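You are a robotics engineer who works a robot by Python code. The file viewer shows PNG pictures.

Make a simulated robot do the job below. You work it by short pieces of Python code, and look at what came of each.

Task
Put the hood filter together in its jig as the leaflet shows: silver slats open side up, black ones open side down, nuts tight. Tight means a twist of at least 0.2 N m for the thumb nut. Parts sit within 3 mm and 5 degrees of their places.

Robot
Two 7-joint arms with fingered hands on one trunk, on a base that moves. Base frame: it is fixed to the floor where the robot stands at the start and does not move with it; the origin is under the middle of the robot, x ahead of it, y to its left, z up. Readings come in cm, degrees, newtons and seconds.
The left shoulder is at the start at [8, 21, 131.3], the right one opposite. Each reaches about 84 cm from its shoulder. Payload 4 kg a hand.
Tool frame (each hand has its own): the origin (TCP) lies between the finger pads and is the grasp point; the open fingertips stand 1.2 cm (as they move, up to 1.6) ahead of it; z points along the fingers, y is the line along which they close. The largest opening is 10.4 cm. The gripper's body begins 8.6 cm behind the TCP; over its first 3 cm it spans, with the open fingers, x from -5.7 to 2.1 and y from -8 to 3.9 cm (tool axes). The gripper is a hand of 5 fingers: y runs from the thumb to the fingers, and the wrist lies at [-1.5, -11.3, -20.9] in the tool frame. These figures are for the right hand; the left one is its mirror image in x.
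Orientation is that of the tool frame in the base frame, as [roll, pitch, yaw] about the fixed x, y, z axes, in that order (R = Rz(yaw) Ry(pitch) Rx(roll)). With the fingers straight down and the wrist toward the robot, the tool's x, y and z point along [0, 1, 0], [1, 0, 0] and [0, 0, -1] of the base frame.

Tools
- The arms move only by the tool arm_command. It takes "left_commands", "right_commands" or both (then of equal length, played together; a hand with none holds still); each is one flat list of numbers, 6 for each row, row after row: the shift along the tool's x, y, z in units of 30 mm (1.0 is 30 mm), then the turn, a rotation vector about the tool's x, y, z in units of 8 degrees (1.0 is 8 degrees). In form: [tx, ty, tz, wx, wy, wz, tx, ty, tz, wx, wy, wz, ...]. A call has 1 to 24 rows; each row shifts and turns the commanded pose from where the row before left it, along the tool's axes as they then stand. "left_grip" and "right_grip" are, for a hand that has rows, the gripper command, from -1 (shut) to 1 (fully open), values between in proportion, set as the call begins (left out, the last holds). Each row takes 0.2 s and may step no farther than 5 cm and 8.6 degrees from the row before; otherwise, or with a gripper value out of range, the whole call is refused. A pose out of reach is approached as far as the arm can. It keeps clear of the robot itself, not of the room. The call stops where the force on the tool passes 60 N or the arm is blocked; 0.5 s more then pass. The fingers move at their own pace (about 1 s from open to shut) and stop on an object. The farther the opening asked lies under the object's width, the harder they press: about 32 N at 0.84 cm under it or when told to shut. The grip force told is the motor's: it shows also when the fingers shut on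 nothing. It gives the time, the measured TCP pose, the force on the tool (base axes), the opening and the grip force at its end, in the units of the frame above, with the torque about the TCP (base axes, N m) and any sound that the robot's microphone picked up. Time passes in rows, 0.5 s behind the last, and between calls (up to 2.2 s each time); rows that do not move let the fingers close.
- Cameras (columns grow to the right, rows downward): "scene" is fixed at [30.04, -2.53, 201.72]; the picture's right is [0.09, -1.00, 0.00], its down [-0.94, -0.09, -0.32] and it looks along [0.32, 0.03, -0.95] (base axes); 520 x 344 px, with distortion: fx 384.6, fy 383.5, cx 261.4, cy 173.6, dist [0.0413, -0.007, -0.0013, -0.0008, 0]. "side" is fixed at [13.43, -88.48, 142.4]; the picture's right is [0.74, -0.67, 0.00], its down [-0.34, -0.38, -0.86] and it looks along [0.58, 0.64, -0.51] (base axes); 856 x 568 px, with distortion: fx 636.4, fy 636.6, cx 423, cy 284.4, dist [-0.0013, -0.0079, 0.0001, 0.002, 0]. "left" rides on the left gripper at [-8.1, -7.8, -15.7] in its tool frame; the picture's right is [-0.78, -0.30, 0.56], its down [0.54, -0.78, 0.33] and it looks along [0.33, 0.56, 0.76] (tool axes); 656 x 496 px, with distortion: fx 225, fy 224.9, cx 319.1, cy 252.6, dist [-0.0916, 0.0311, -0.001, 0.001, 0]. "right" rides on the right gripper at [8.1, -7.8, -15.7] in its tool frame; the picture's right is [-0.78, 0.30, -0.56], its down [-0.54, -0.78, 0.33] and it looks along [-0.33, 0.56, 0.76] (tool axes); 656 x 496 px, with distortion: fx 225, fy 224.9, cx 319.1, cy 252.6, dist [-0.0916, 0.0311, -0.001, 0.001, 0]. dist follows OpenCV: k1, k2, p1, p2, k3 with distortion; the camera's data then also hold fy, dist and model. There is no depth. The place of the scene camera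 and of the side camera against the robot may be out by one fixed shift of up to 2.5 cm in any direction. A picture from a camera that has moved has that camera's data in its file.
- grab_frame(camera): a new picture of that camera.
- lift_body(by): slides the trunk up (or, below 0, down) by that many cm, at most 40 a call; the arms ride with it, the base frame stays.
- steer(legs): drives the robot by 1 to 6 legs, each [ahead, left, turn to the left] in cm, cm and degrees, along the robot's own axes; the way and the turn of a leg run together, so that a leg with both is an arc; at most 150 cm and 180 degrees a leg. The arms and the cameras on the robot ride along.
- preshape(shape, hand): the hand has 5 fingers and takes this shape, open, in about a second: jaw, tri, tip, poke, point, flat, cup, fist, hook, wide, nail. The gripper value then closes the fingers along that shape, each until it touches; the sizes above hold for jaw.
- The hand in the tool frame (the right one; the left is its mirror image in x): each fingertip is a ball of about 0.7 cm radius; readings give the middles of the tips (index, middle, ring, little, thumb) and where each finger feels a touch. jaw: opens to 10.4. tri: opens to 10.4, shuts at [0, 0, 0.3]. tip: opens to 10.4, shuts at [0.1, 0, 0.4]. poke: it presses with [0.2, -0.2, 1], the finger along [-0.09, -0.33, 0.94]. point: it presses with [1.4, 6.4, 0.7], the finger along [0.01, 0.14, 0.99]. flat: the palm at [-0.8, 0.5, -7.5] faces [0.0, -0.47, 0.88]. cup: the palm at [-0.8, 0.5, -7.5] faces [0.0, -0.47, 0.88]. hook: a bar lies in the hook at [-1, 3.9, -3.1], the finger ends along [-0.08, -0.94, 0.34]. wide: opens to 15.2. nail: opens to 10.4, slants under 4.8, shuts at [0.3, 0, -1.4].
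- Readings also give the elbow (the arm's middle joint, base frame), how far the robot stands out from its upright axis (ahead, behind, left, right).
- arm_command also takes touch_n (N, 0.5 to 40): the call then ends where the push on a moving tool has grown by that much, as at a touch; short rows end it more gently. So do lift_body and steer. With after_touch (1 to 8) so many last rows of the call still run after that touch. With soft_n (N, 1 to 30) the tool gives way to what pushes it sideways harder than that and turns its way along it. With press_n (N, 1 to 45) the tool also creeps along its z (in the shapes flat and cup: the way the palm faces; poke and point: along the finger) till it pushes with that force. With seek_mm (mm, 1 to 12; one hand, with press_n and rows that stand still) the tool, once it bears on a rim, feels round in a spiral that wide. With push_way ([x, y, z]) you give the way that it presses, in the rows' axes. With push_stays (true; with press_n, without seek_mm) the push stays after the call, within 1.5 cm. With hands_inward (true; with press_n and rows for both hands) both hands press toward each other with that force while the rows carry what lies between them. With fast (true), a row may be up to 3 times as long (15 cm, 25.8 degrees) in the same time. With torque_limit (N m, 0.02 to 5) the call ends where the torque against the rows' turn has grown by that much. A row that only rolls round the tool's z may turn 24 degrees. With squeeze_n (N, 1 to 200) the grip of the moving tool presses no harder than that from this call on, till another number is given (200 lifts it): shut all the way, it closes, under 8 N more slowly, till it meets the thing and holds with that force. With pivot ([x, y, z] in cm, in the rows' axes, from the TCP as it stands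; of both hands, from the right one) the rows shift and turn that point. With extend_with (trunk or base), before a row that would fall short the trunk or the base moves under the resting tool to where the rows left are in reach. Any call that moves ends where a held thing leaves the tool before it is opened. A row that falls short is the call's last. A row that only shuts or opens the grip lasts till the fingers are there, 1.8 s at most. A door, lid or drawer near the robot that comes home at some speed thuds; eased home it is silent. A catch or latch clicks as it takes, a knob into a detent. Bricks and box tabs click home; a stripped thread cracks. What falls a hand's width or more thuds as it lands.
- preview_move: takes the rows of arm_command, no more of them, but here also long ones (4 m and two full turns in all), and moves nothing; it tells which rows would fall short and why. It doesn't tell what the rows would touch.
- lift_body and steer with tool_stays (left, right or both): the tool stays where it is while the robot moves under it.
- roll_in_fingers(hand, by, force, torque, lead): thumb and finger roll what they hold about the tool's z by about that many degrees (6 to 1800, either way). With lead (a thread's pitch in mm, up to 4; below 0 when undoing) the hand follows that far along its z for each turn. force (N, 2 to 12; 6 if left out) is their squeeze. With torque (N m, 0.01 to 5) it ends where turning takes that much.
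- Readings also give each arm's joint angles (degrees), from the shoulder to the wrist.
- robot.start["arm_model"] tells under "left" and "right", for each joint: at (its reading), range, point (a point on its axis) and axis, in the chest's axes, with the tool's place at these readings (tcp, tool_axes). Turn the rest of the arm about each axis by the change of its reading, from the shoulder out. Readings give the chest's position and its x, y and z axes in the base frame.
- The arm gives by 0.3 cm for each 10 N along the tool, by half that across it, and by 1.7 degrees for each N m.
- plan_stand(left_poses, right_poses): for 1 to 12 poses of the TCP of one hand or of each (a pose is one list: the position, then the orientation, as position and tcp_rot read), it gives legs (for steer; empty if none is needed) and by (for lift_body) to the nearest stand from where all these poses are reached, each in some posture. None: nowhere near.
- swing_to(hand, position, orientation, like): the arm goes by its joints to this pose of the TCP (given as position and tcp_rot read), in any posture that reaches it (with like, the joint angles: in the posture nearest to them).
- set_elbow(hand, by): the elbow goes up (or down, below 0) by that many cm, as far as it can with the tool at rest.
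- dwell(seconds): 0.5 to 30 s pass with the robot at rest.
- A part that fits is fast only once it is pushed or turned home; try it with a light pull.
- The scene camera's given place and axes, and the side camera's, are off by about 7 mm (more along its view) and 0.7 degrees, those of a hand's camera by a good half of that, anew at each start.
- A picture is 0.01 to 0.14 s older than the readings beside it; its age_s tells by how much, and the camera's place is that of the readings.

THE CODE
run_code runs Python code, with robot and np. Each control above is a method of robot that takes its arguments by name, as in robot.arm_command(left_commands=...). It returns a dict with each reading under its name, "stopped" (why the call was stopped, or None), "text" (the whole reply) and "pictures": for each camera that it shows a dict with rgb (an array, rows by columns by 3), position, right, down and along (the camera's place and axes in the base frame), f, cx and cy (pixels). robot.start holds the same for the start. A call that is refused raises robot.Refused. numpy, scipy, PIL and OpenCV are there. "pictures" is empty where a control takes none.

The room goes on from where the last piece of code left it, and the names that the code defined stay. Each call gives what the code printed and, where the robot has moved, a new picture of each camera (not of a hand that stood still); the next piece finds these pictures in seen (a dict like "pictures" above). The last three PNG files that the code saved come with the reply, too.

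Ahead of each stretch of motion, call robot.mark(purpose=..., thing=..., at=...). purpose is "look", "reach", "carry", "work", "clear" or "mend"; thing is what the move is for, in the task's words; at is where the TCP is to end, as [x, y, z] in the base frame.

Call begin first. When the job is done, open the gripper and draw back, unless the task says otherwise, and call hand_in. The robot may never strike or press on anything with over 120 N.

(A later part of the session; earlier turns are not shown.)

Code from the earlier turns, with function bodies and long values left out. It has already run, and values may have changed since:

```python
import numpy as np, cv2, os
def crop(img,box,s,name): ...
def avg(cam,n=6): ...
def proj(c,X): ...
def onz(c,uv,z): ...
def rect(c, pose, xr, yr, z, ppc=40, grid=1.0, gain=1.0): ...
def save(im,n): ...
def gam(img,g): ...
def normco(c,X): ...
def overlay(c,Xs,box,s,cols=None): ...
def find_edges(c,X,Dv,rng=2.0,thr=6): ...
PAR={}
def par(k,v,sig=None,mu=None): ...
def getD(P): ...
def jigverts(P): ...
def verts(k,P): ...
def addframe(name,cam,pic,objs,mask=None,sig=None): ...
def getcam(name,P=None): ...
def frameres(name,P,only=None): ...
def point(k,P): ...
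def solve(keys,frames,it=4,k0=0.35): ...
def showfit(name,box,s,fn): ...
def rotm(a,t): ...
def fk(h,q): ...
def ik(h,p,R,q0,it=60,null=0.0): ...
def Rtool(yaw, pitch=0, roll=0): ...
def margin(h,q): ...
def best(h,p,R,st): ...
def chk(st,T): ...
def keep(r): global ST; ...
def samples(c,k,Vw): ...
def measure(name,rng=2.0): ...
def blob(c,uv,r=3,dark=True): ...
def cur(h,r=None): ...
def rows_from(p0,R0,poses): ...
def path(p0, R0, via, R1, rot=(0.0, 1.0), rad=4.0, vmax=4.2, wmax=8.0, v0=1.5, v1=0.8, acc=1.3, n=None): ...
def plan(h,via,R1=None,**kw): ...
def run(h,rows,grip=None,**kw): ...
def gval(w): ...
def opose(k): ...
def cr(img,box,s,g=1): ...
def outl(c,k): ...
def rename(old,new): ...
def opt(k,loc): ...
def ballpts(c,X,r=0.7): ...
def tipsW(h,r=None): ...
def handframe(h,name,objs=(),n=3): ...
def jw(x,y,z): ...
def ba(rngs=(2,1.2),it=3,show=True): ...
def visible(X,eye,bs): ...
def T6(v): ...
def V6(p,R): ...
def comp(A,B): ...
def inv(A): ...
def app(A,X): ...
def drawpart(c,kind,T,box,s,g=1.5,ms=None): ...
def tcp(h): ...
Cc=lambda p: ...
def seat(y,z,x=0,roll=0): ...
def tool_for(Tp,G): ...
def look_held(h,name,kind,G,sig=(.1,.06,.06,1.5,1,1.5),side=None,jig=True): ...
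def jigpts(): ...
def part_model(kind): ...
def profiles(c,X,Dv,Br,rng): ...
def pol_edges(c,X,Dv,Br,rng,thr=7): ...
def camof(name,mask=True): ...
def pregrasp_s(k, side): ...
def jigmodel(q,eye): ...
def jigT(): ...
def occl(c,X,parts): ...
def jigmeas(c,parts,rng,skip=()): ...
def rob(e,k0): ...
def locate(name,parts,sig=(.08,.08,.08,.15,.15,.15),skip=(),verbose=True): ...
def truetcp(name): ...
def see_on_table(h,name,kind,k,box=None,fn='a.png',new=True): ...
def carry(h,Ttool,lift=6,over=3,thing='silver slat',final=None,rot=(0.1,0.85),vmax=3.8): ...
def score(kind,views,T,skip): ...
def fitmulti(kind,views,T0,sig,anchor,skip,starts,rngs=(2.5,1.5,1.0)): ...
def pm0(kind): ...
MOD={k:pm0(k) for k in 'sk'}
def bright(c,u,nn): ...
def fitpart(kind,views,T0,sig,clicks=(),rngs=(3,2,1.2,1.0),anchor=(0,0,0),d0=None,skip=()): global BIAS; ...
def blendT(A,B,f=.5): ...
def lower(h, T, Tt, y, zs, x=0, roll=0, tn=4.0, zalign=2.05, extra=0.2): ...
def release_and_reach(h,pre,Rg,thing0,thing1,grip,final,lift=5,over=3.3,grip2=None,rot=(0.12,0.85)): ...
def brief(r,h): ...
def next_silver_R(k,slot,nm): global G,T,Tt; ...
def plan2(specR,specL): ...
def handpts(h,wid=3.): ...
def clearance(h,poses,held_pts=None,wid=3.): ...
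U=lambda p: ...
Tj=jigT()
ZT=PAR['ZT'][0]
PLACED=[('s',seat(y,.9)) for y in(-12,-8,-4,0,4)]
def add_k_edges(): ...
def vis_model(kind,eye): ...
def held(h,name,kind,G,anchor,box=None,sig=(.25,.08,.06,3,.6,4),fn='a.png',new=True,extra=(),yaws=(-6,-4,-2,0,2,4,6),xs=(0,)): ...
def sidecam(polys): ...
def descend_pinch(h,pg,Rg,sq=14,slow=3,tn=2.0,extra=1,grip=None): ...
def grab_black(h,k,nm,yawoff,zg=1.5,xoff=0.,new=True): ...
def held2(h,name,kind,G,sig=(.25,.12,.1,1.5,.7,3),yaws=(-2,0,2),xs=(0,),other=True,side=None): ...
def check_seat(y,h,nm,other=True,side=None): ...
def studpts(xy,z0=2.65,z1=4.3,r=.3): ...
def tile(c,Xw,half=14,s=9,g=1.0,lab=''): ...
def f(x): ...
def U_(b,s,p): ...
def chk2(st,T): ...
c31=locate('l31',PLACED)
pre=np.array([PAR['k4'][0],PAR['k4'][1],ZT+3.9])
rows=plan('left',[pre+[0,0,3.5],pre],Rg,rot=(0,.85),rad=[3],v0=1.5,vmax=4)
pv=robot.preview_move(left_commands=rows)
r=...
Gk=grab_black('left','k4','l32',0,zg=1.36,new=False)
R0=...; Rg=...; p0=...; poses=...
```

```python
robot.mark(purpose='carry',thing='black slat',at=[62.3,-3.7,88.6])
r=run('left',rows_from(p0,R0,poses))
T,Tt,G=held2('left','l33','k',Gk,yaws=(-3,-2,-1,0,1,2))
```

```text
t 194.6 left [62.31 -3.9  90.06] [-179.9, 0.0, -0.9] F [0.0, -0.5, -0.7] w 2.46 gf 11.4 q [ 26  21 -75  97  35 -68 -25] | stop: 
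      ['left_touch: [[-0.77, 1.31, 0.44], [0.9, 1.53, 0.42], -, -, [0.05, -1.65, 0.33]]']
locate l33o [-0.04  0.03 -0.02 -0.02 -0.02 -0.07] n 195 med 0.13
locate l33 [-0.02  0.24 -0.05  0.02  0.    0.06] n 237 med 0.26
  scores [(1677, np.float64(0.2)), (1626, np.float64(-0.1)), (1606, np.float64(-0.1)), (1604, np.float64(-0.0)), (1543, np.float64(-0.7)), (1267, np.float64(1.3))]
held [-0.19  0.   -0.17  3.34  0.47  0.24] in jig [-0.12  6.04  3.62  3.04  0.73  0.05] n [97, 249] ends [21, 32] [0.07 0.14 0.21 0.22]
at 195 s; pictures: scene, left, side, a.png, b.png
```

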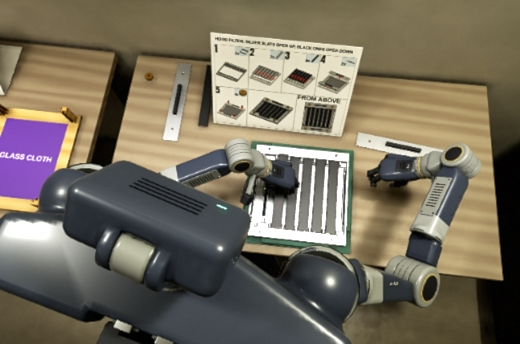

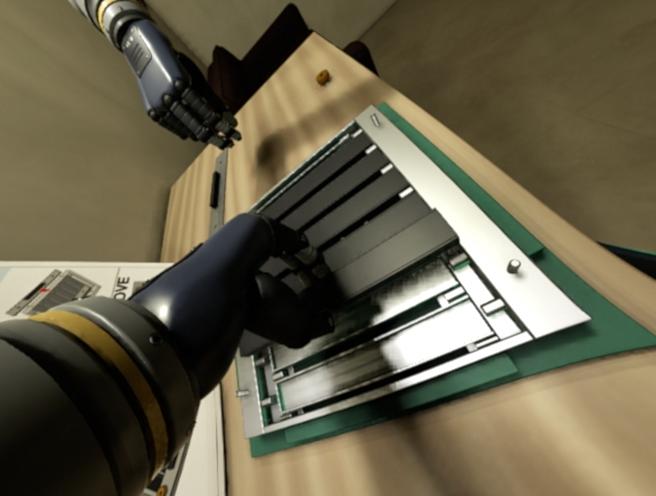

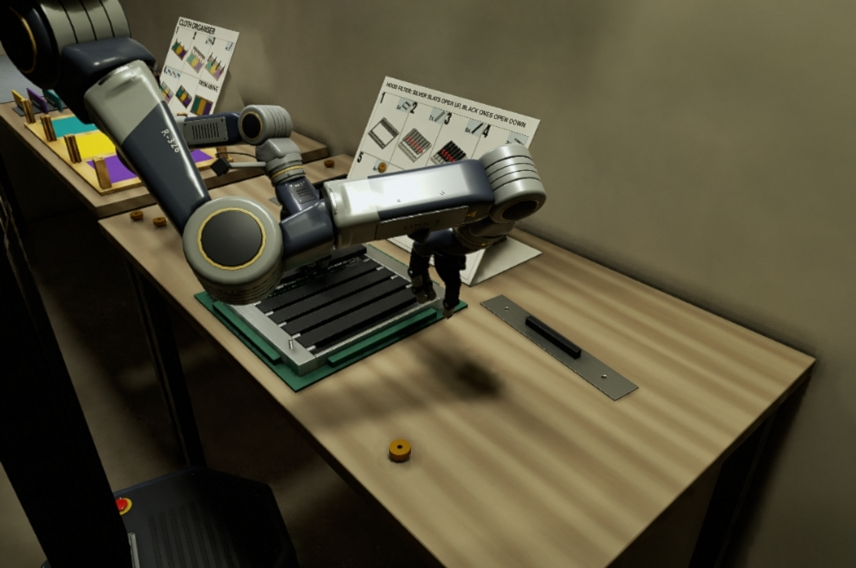

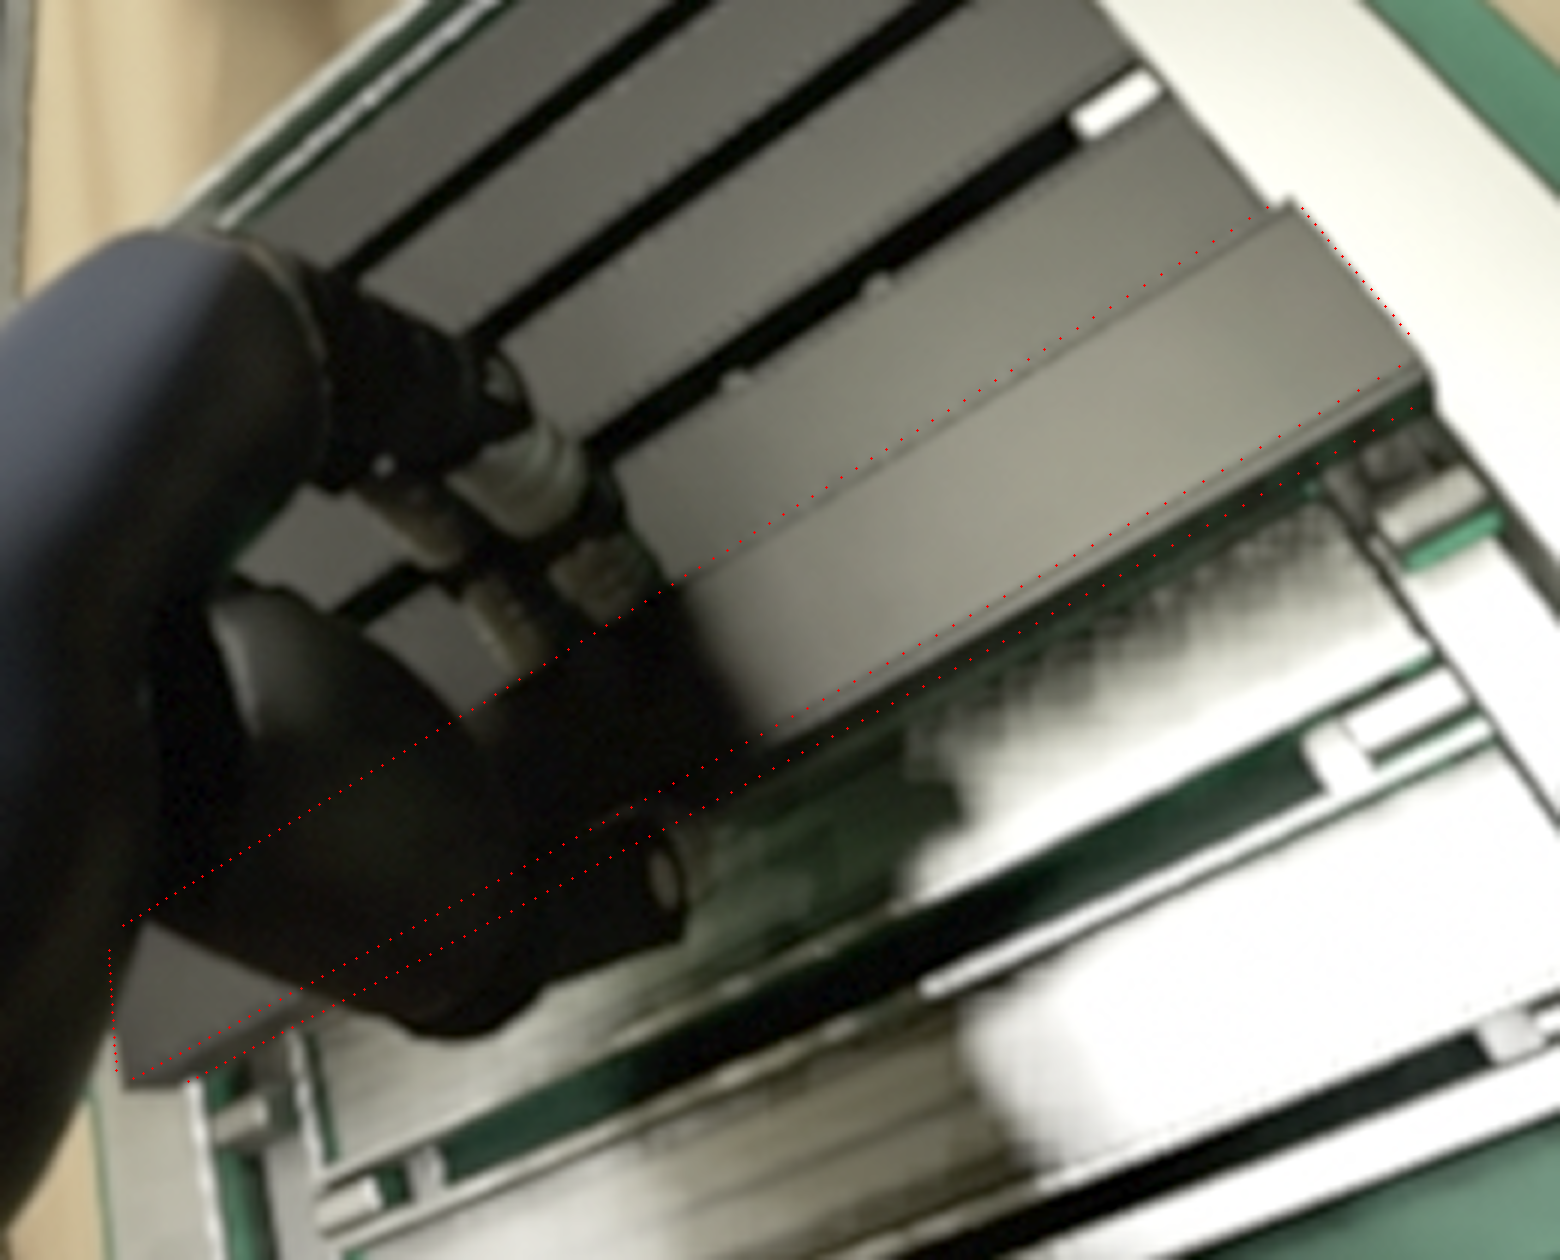

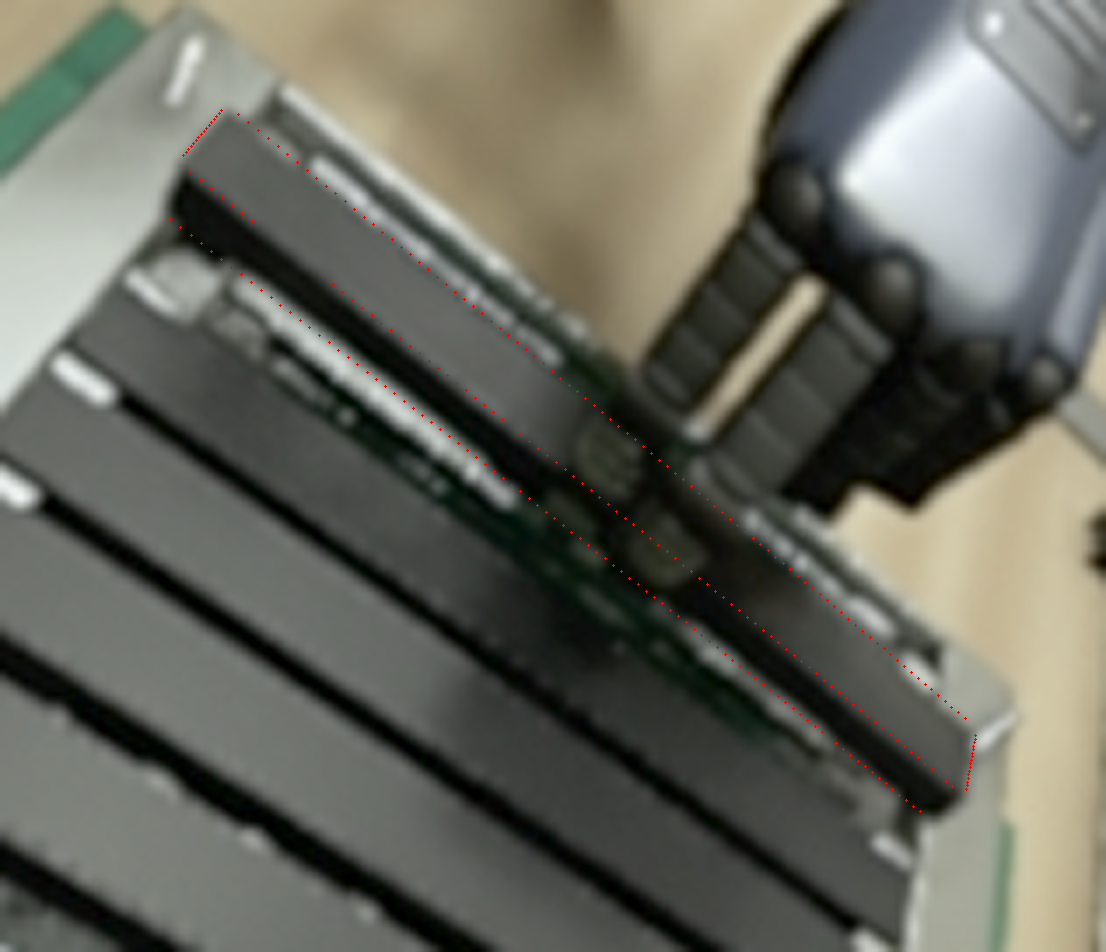

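```python
Tm=comp(Tj,T6([-0.12,6.06,3.62,0,0.3,0.05]))
r=lower('left',Tm,Tt,6.05,2.33,x=-0.04,roll=0,tn=3,zalign=2.8,extra=0)
T,Tt,G=held2('left','l34','k',G,sig=(.15,.1,.06,.7,.7,1.5),yaws=(-1,0,1))
print(ST['left_wrist_torque'])
```

```text
t 197.2 left [62.6  -3.76 88.57] [-179.8, -0.5, -0.7] F [-0.3, 0.3, -0.7] w 2.46 gf 11.9 q [ 27  19 -76  95  34 -66 -27] | stop: 
      ['left_touch: [[-0.9, 1.48, 0.41], [0.91, 1.42, 0.4], -, -, [0.04, -1.68, 0.29]]']
locate l34o [-0.05  0.09 -0.04  0.05  0.05 -0.04] n 209 med 0.14
locate l34 [ 0.05  0.26 -0.07  0.03  0.01 -0.07] n 238 med 0.21
  scores [(1033, np.float64(-0.6)), (915, np.float64(0.8)), (858, np.float64(0.0))]
held [ 0.01 -0.    0.04 -0.15 -2.28 -0.63] in jig [ 0.17  6.23  2.13  2.96 -1.93 -0.41] n [98, 180] ends [7, 22] [0.07 0.2  0.07 0.18]
[-0.01, -0.01, 0.01]
at 197 s; pictures: scene, left, side, a.png, b.png
```

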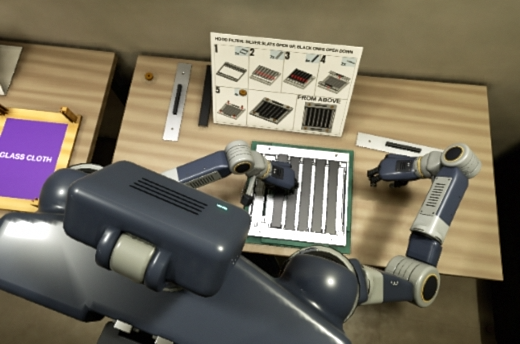

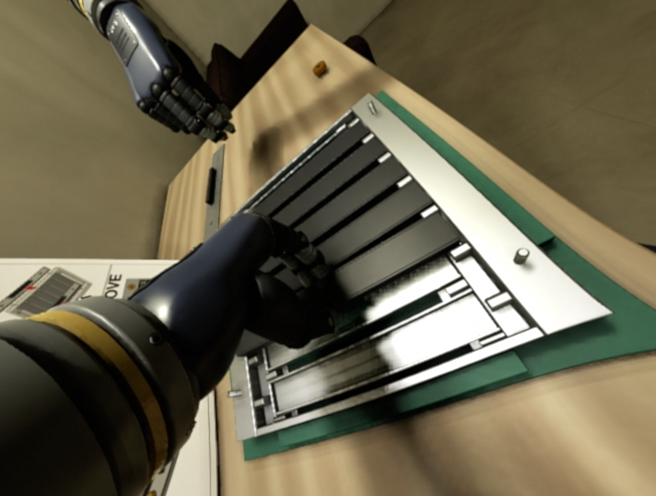

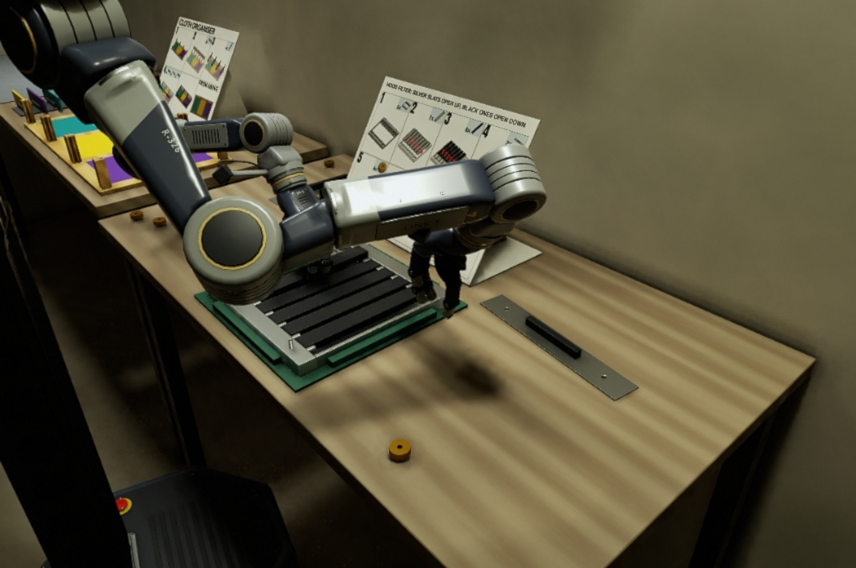

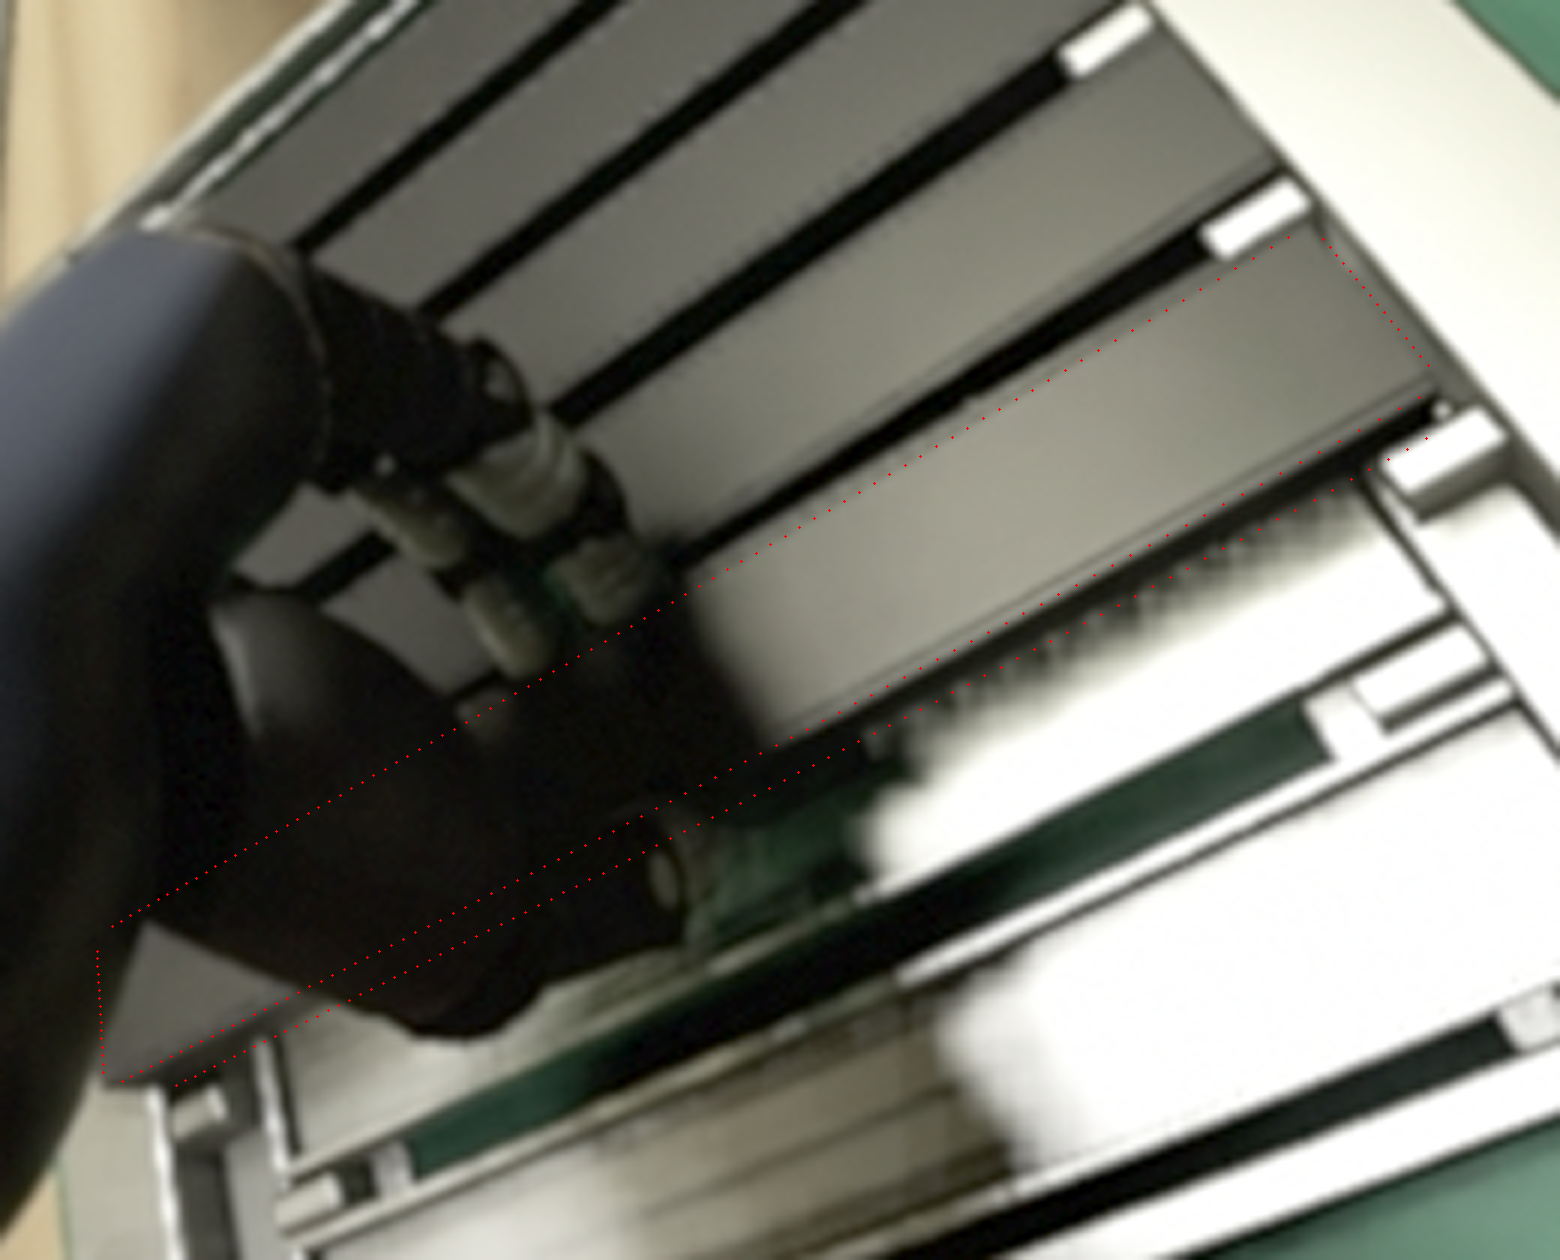

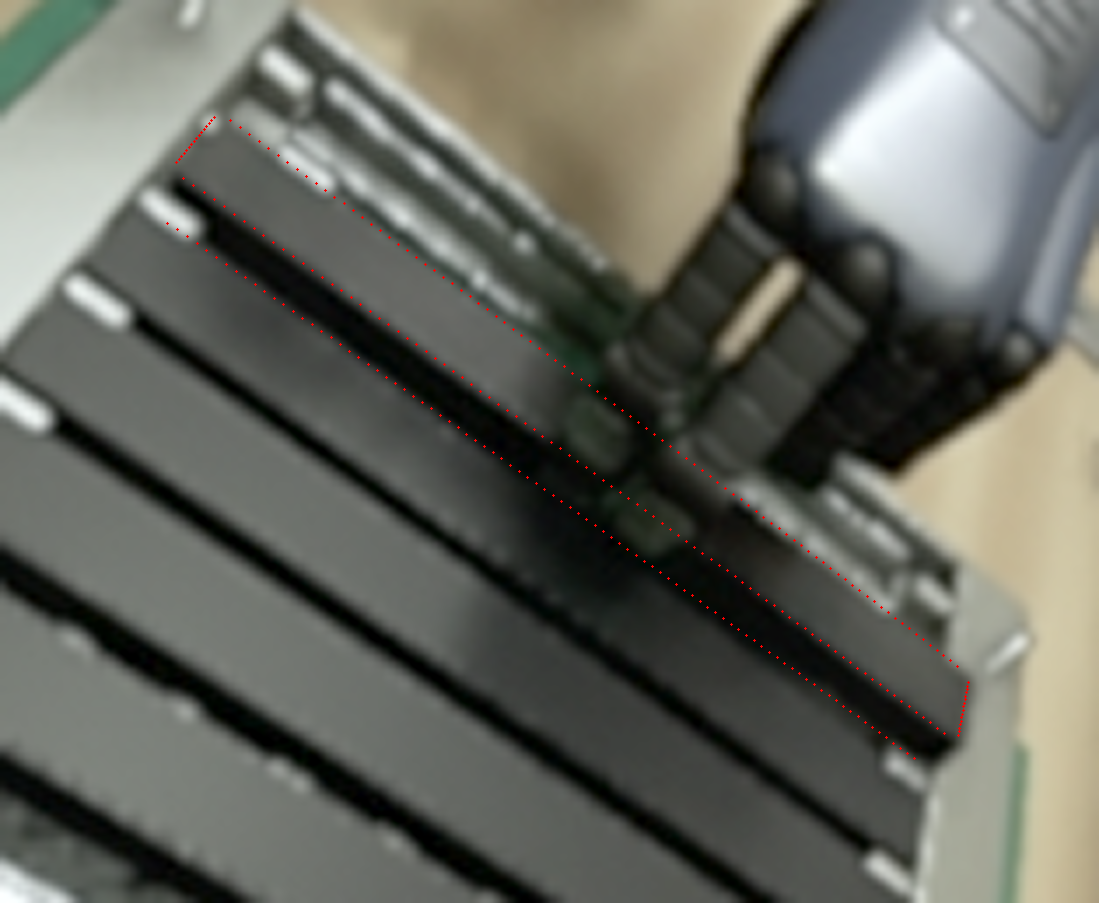

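```python
robot.mark(purpose='carry',thing='black slat',at=[62.4,-3.82,88.57])
dv=Tj[1]@np.array([-0.2,-0.06,0])
poses=[(Tt[0]+dv*.5,Tt[1]),(Tt[0]+dv,Tt[1])]
r=run('left',rows_from(Tt[0],Tt[1],poses),touch_n=4)
T,Tt,G=held2('left','l35','k',G,sig=(.15,.1,.06,.7,1,1.5),yaws=(-1,0,1))
```

```text
t 197.9 left [62.29 -3.87 88.57] [-179.8, -0.5, -0.7] F [0.3, 1.4, 1.2] w 2.39 gf 11.5 q [ 27  19 -76  95  34 -66 -27] | stop: 
      ['left_touch: [[-0.93, 1.52, 0.47], [0.88, 1.61, 0.42], -, -, [0.04, -1.64, 0.32]]']
locate l35o [-0.05  0.08 -0.04  0.05  0.05 -0.05] n 208 med 0.15
locate l35 [ 0.    0.22 -0.12 -0.03 -0.03 -0.04] n 236 med 0.23
  scores [(1162, np.float64(-0.2)), (1040, np.float64(-0.9)), (1012, np.float64(-0.1))]
held [-0.07  0.09 -0.1  -0.09  0.33 -0.19] in jig [-0.19  6.21  2.11  2.91 -1.66 -0.56] n [109, 170] ends [17, 18] [-0.08  0.07  0.07  0.21]
at 198 s; pictures: scene, side, a.png, b.png
```

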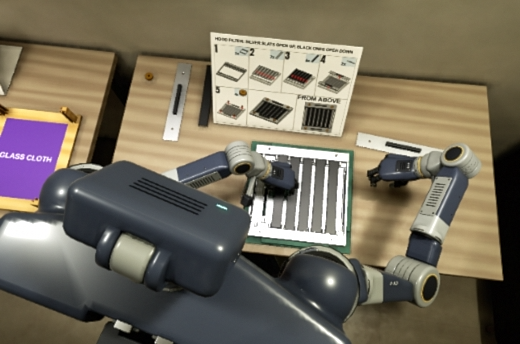

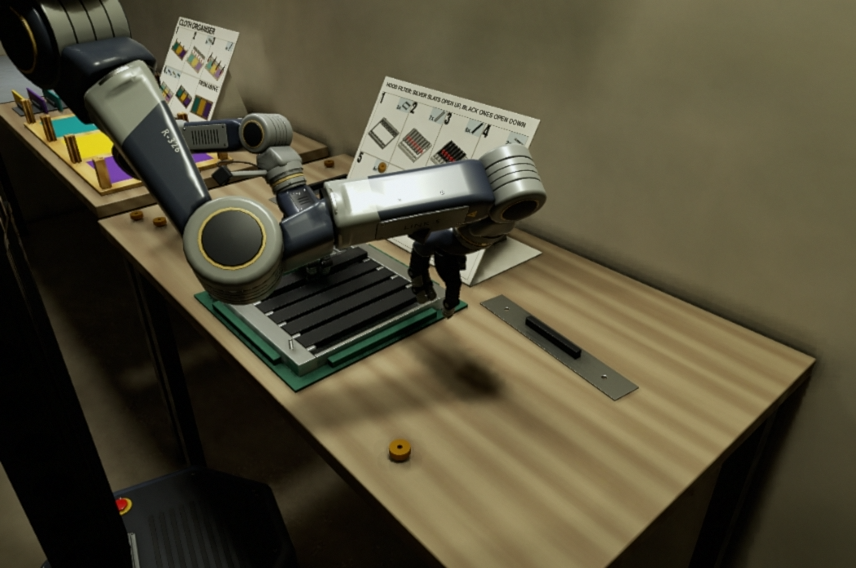

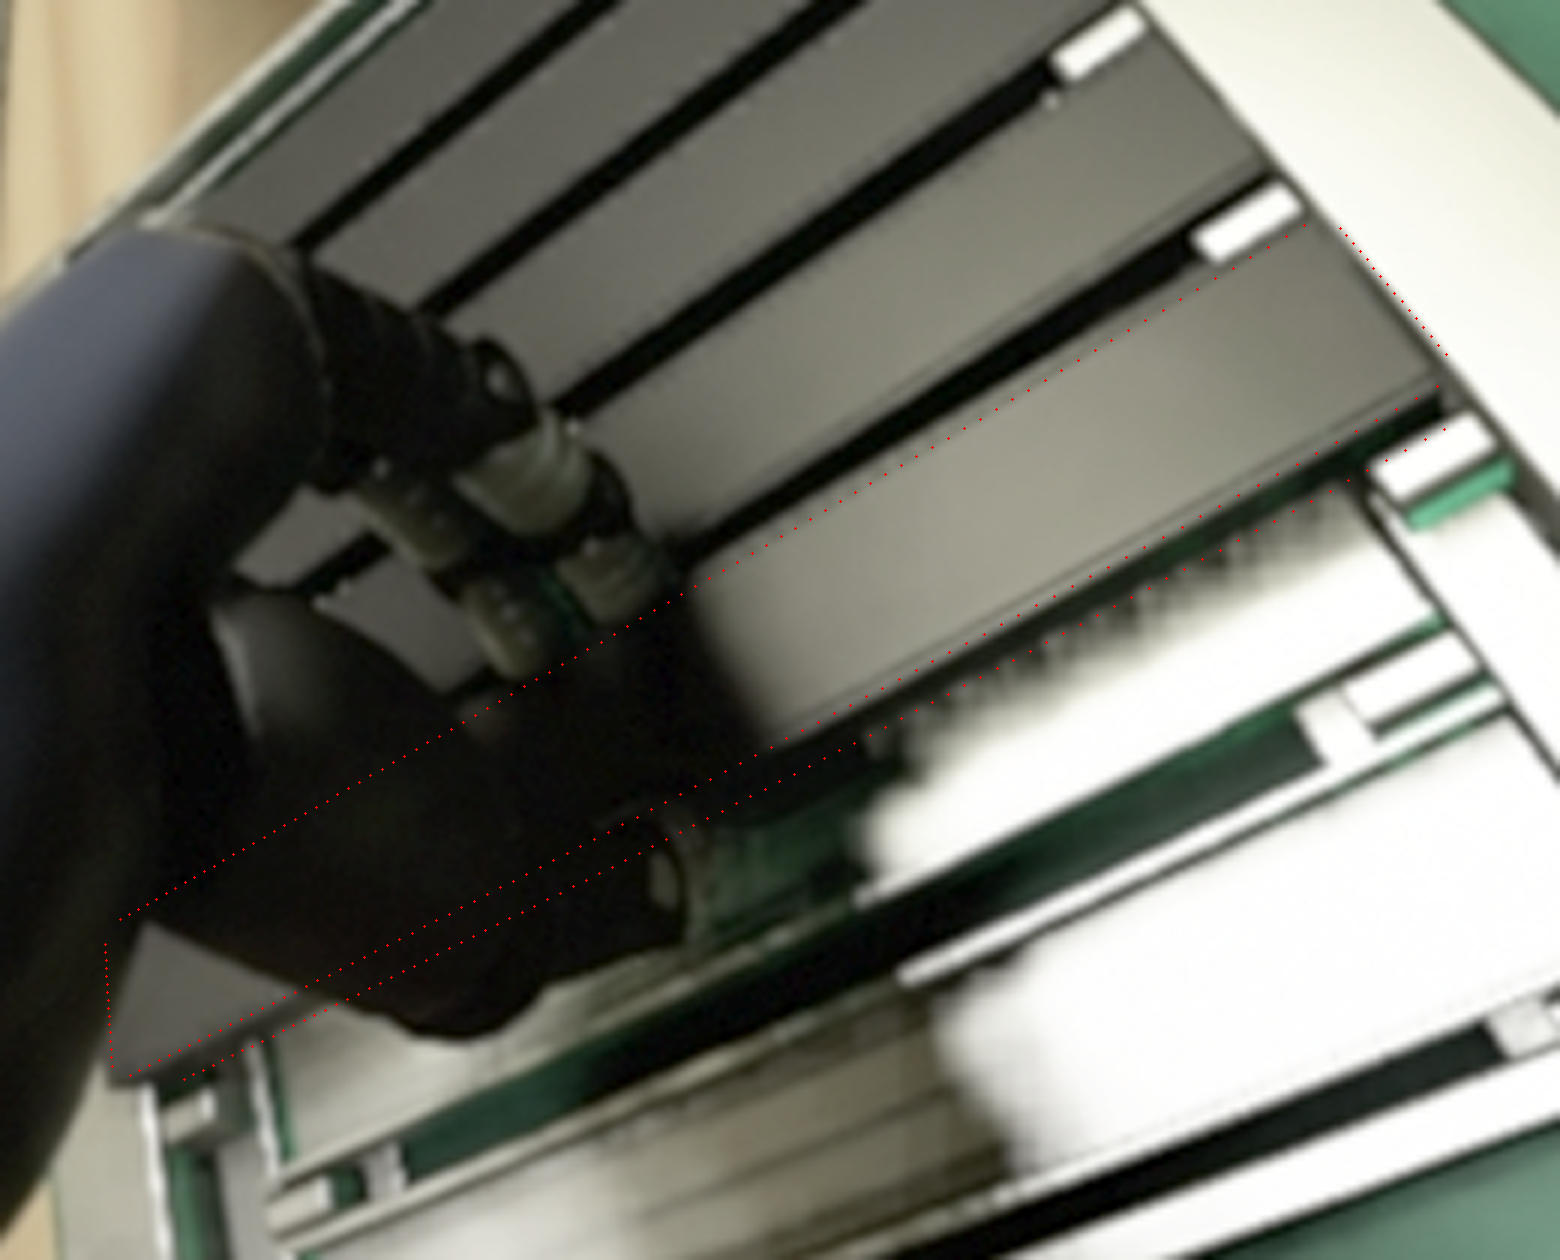

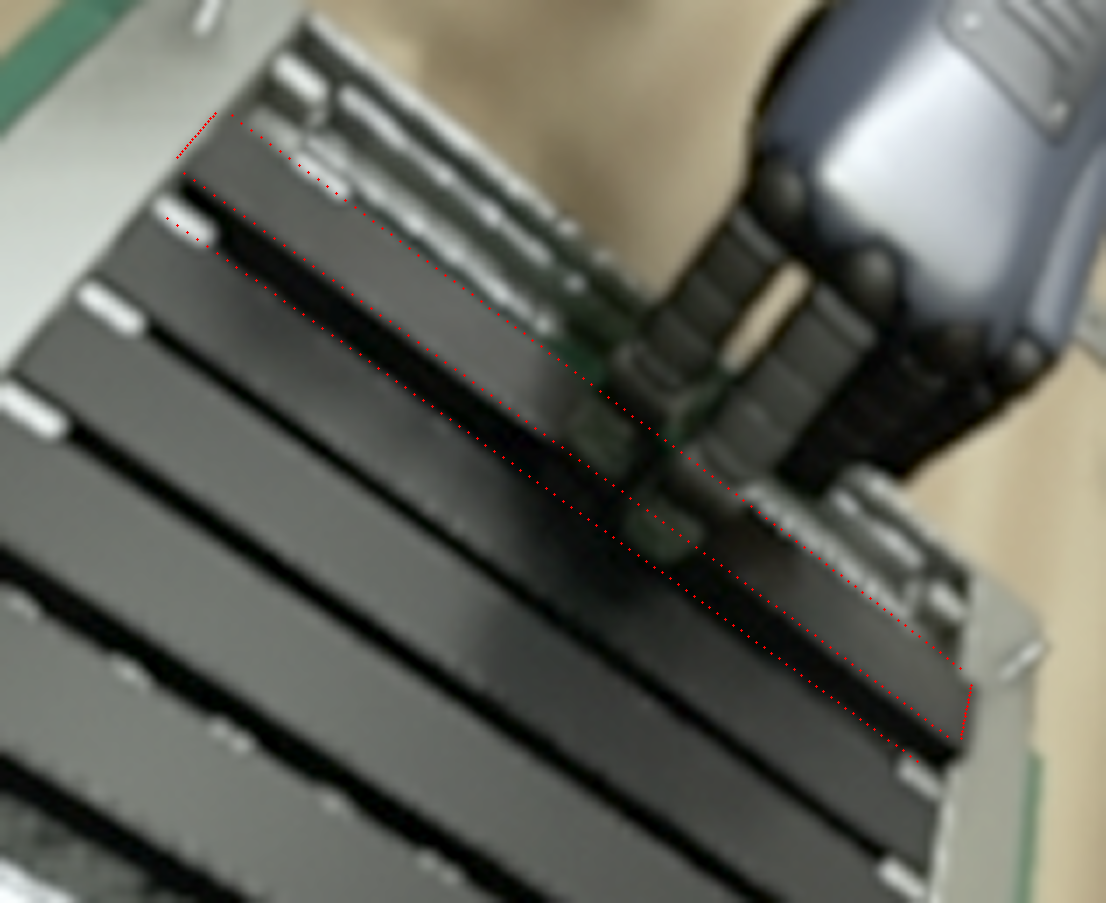

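```python
robot.mark(purpose='clear',thing='black slat',at=[62.3,-3.87,88.6])
r=run('left',[0]*6,gval(3.3))
def look_seat(y,nm):
    ims=[]
    for hh,fn in(('left','a.png'),('right','b.png')):
        handframe(hh,nm+hh[0],[],3); c=locate(nm+hh[0],PLACED+[('k',seat(y,1.48))]); T5=seat(y,1.48)
        u=proj(c,app(T5,np.array([[-11.5,0,0],[11.5,0,0],[0,0,0]])))
        bx=(max(0,int(u[:,0].min()-30)),max(0,int(u[:,1].min()-30)),int(u[:,0].max()+30),int(u[:,1].max()+30))
        save(drawpart(c,'k',T5,bx,int(1100/max(bx[2]-bx[0],bx[3]-bx[1]))),fn)
    sp=avg('side',6);crop(gam(sp['rgb'],1.6),(250,230,430,370),6,'c.png')
look_seat(6,'c36')
```

```text
t 199.2 left [62.45 -3.81 88.69] [-179.8, -0.5, -0.7] F [-0.3, 3.3, 2.8] w 3.14 gf 0.0 q [ 27  19 -76  96  34 -66 -27] | stop: 
      ['left_mean force: [-0.02, 2.24, 1.49]', 'left_touch: [[-0.73, 2.48, 0.92], [0.96, 2.5, 1.0], -, -, -]']
locate c36l [ 0.01  0.12 -0.1   0.04  0.01 -0.03] n 229 med 0.19
locate c36r [-0.05  0.08 -0.04  0.05  0.05 -0.05] n 222 med 0.14
at 199 s; pictures: scene, left, side, a.png, b.png, c.png
```

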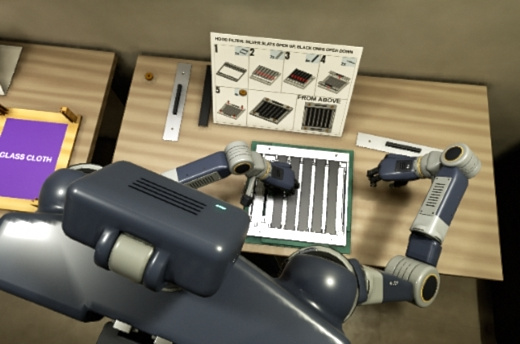

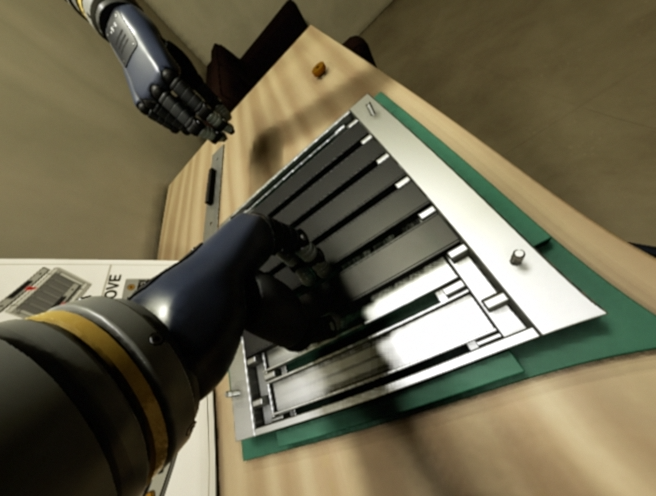

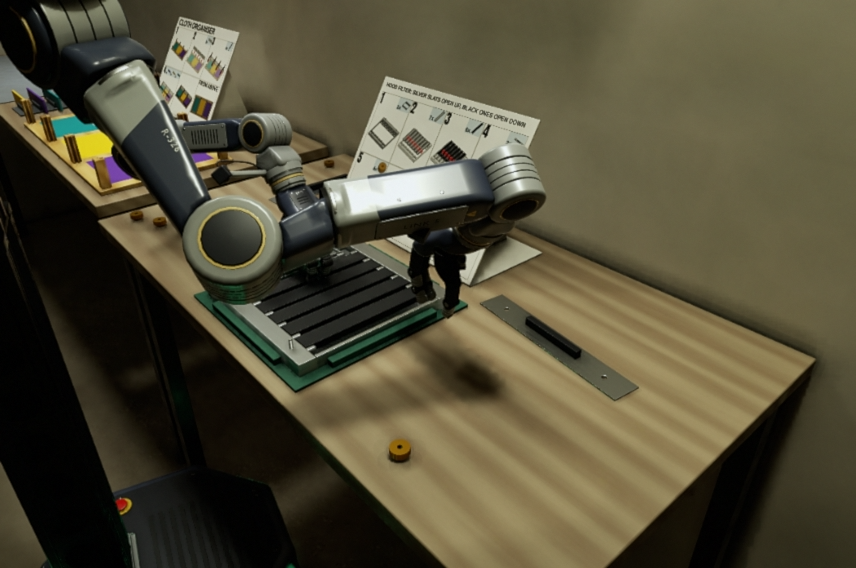

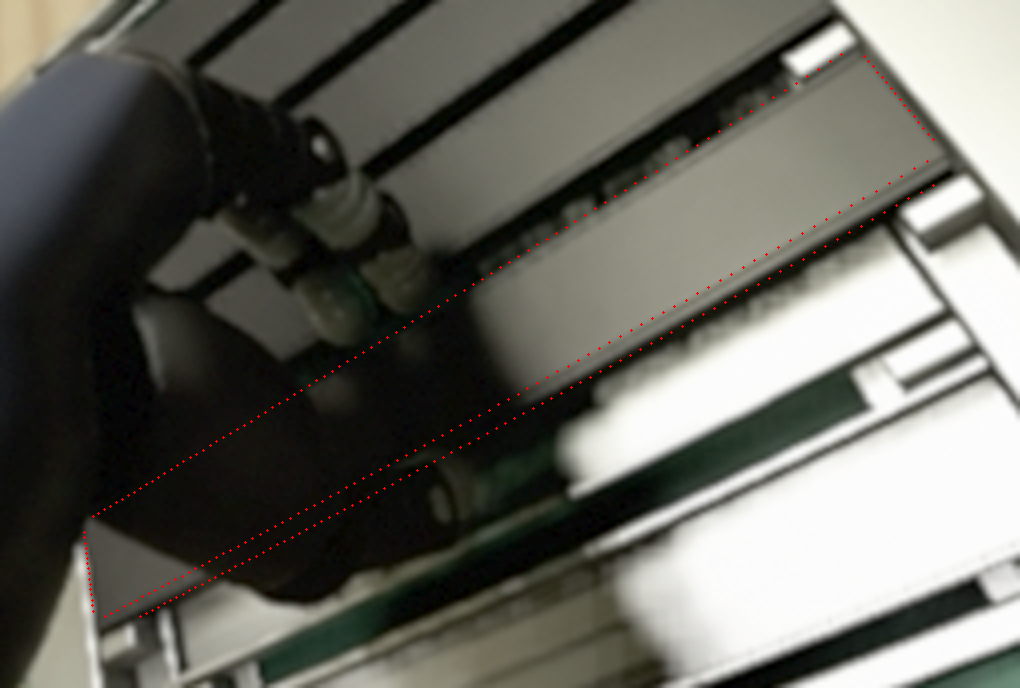

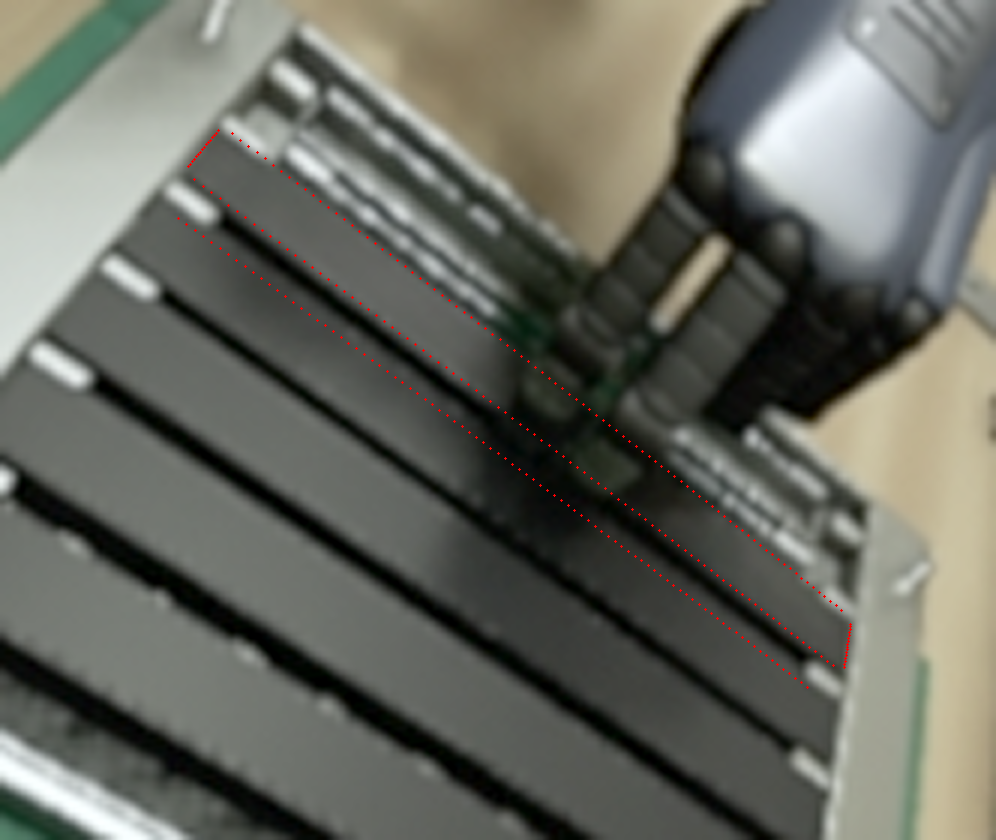

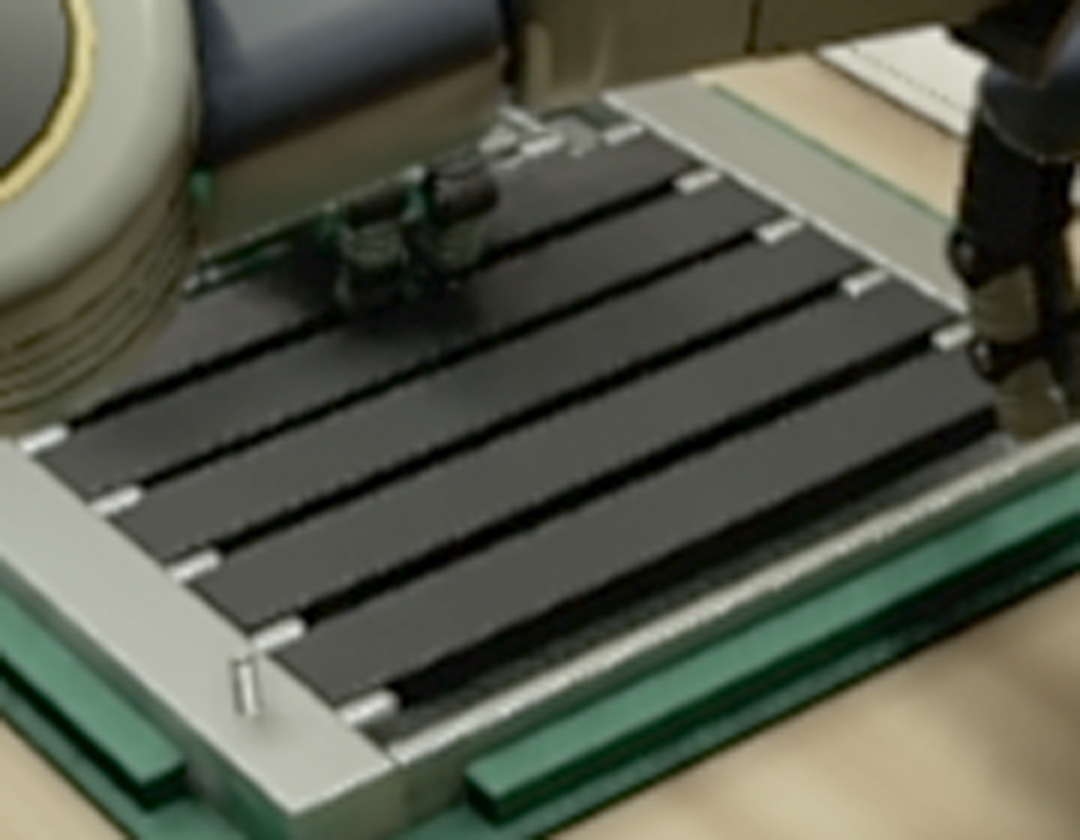

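```python
PLACED.append(('k',seat(6,1.48)))
c31=getcam('l31');c32=getcam('l32');c32g=getcam('l32g')
Tp=T6([*PAR['k5'][:2],ZT,0,0,PAR['k5'][2]])
T5,d,dc,ms=fitpart('k',[c31,c32g,getcam('scene30')],Tp,[.4,.4,.03,.1,.05,1.5]);print(d,V6(*T5),[len(m[1]) for m in ms])
LP=np.array([PAR['PleafL']+(PAR['PleafTL']-PAR['PleafL'])*t for t in np.linspace(0,1,30)]);print(PAR['PleafL'],PAR['PleafTL'])
a=drawpart(c31,'k',T5,(170,300,420,496),5); save(a,'a.png')
X,Dv,bs=MOD['k']
save(overlay(c32g,[LP,app(T5,X)],(0,20,300,280),4),'b.png')
print('foot',onz(c31,U_((170,300),6,(247,620)),ZT+.2),onz(c31,U_((170,300),6,(660,288)),ZT+.2))
save(rect(c31,(0,0,0),(76,108),(14,38),ZT+.2,ppc=35,grid=2),'c.png')
```

```text
[-0.26  0.    0.01 -0.    0.01 -0.04] [94.04 22.98 84.99 -0.    0.01 -0.02] [228, 30, 210]
[84.27 19.48 85.6 ] [ 99.15  18.96 111.62]
foot [103.48  18.8   85.19] [85.53 19.56 85.19]
at 199 s; pictures: a.png, b.png, c.png
```

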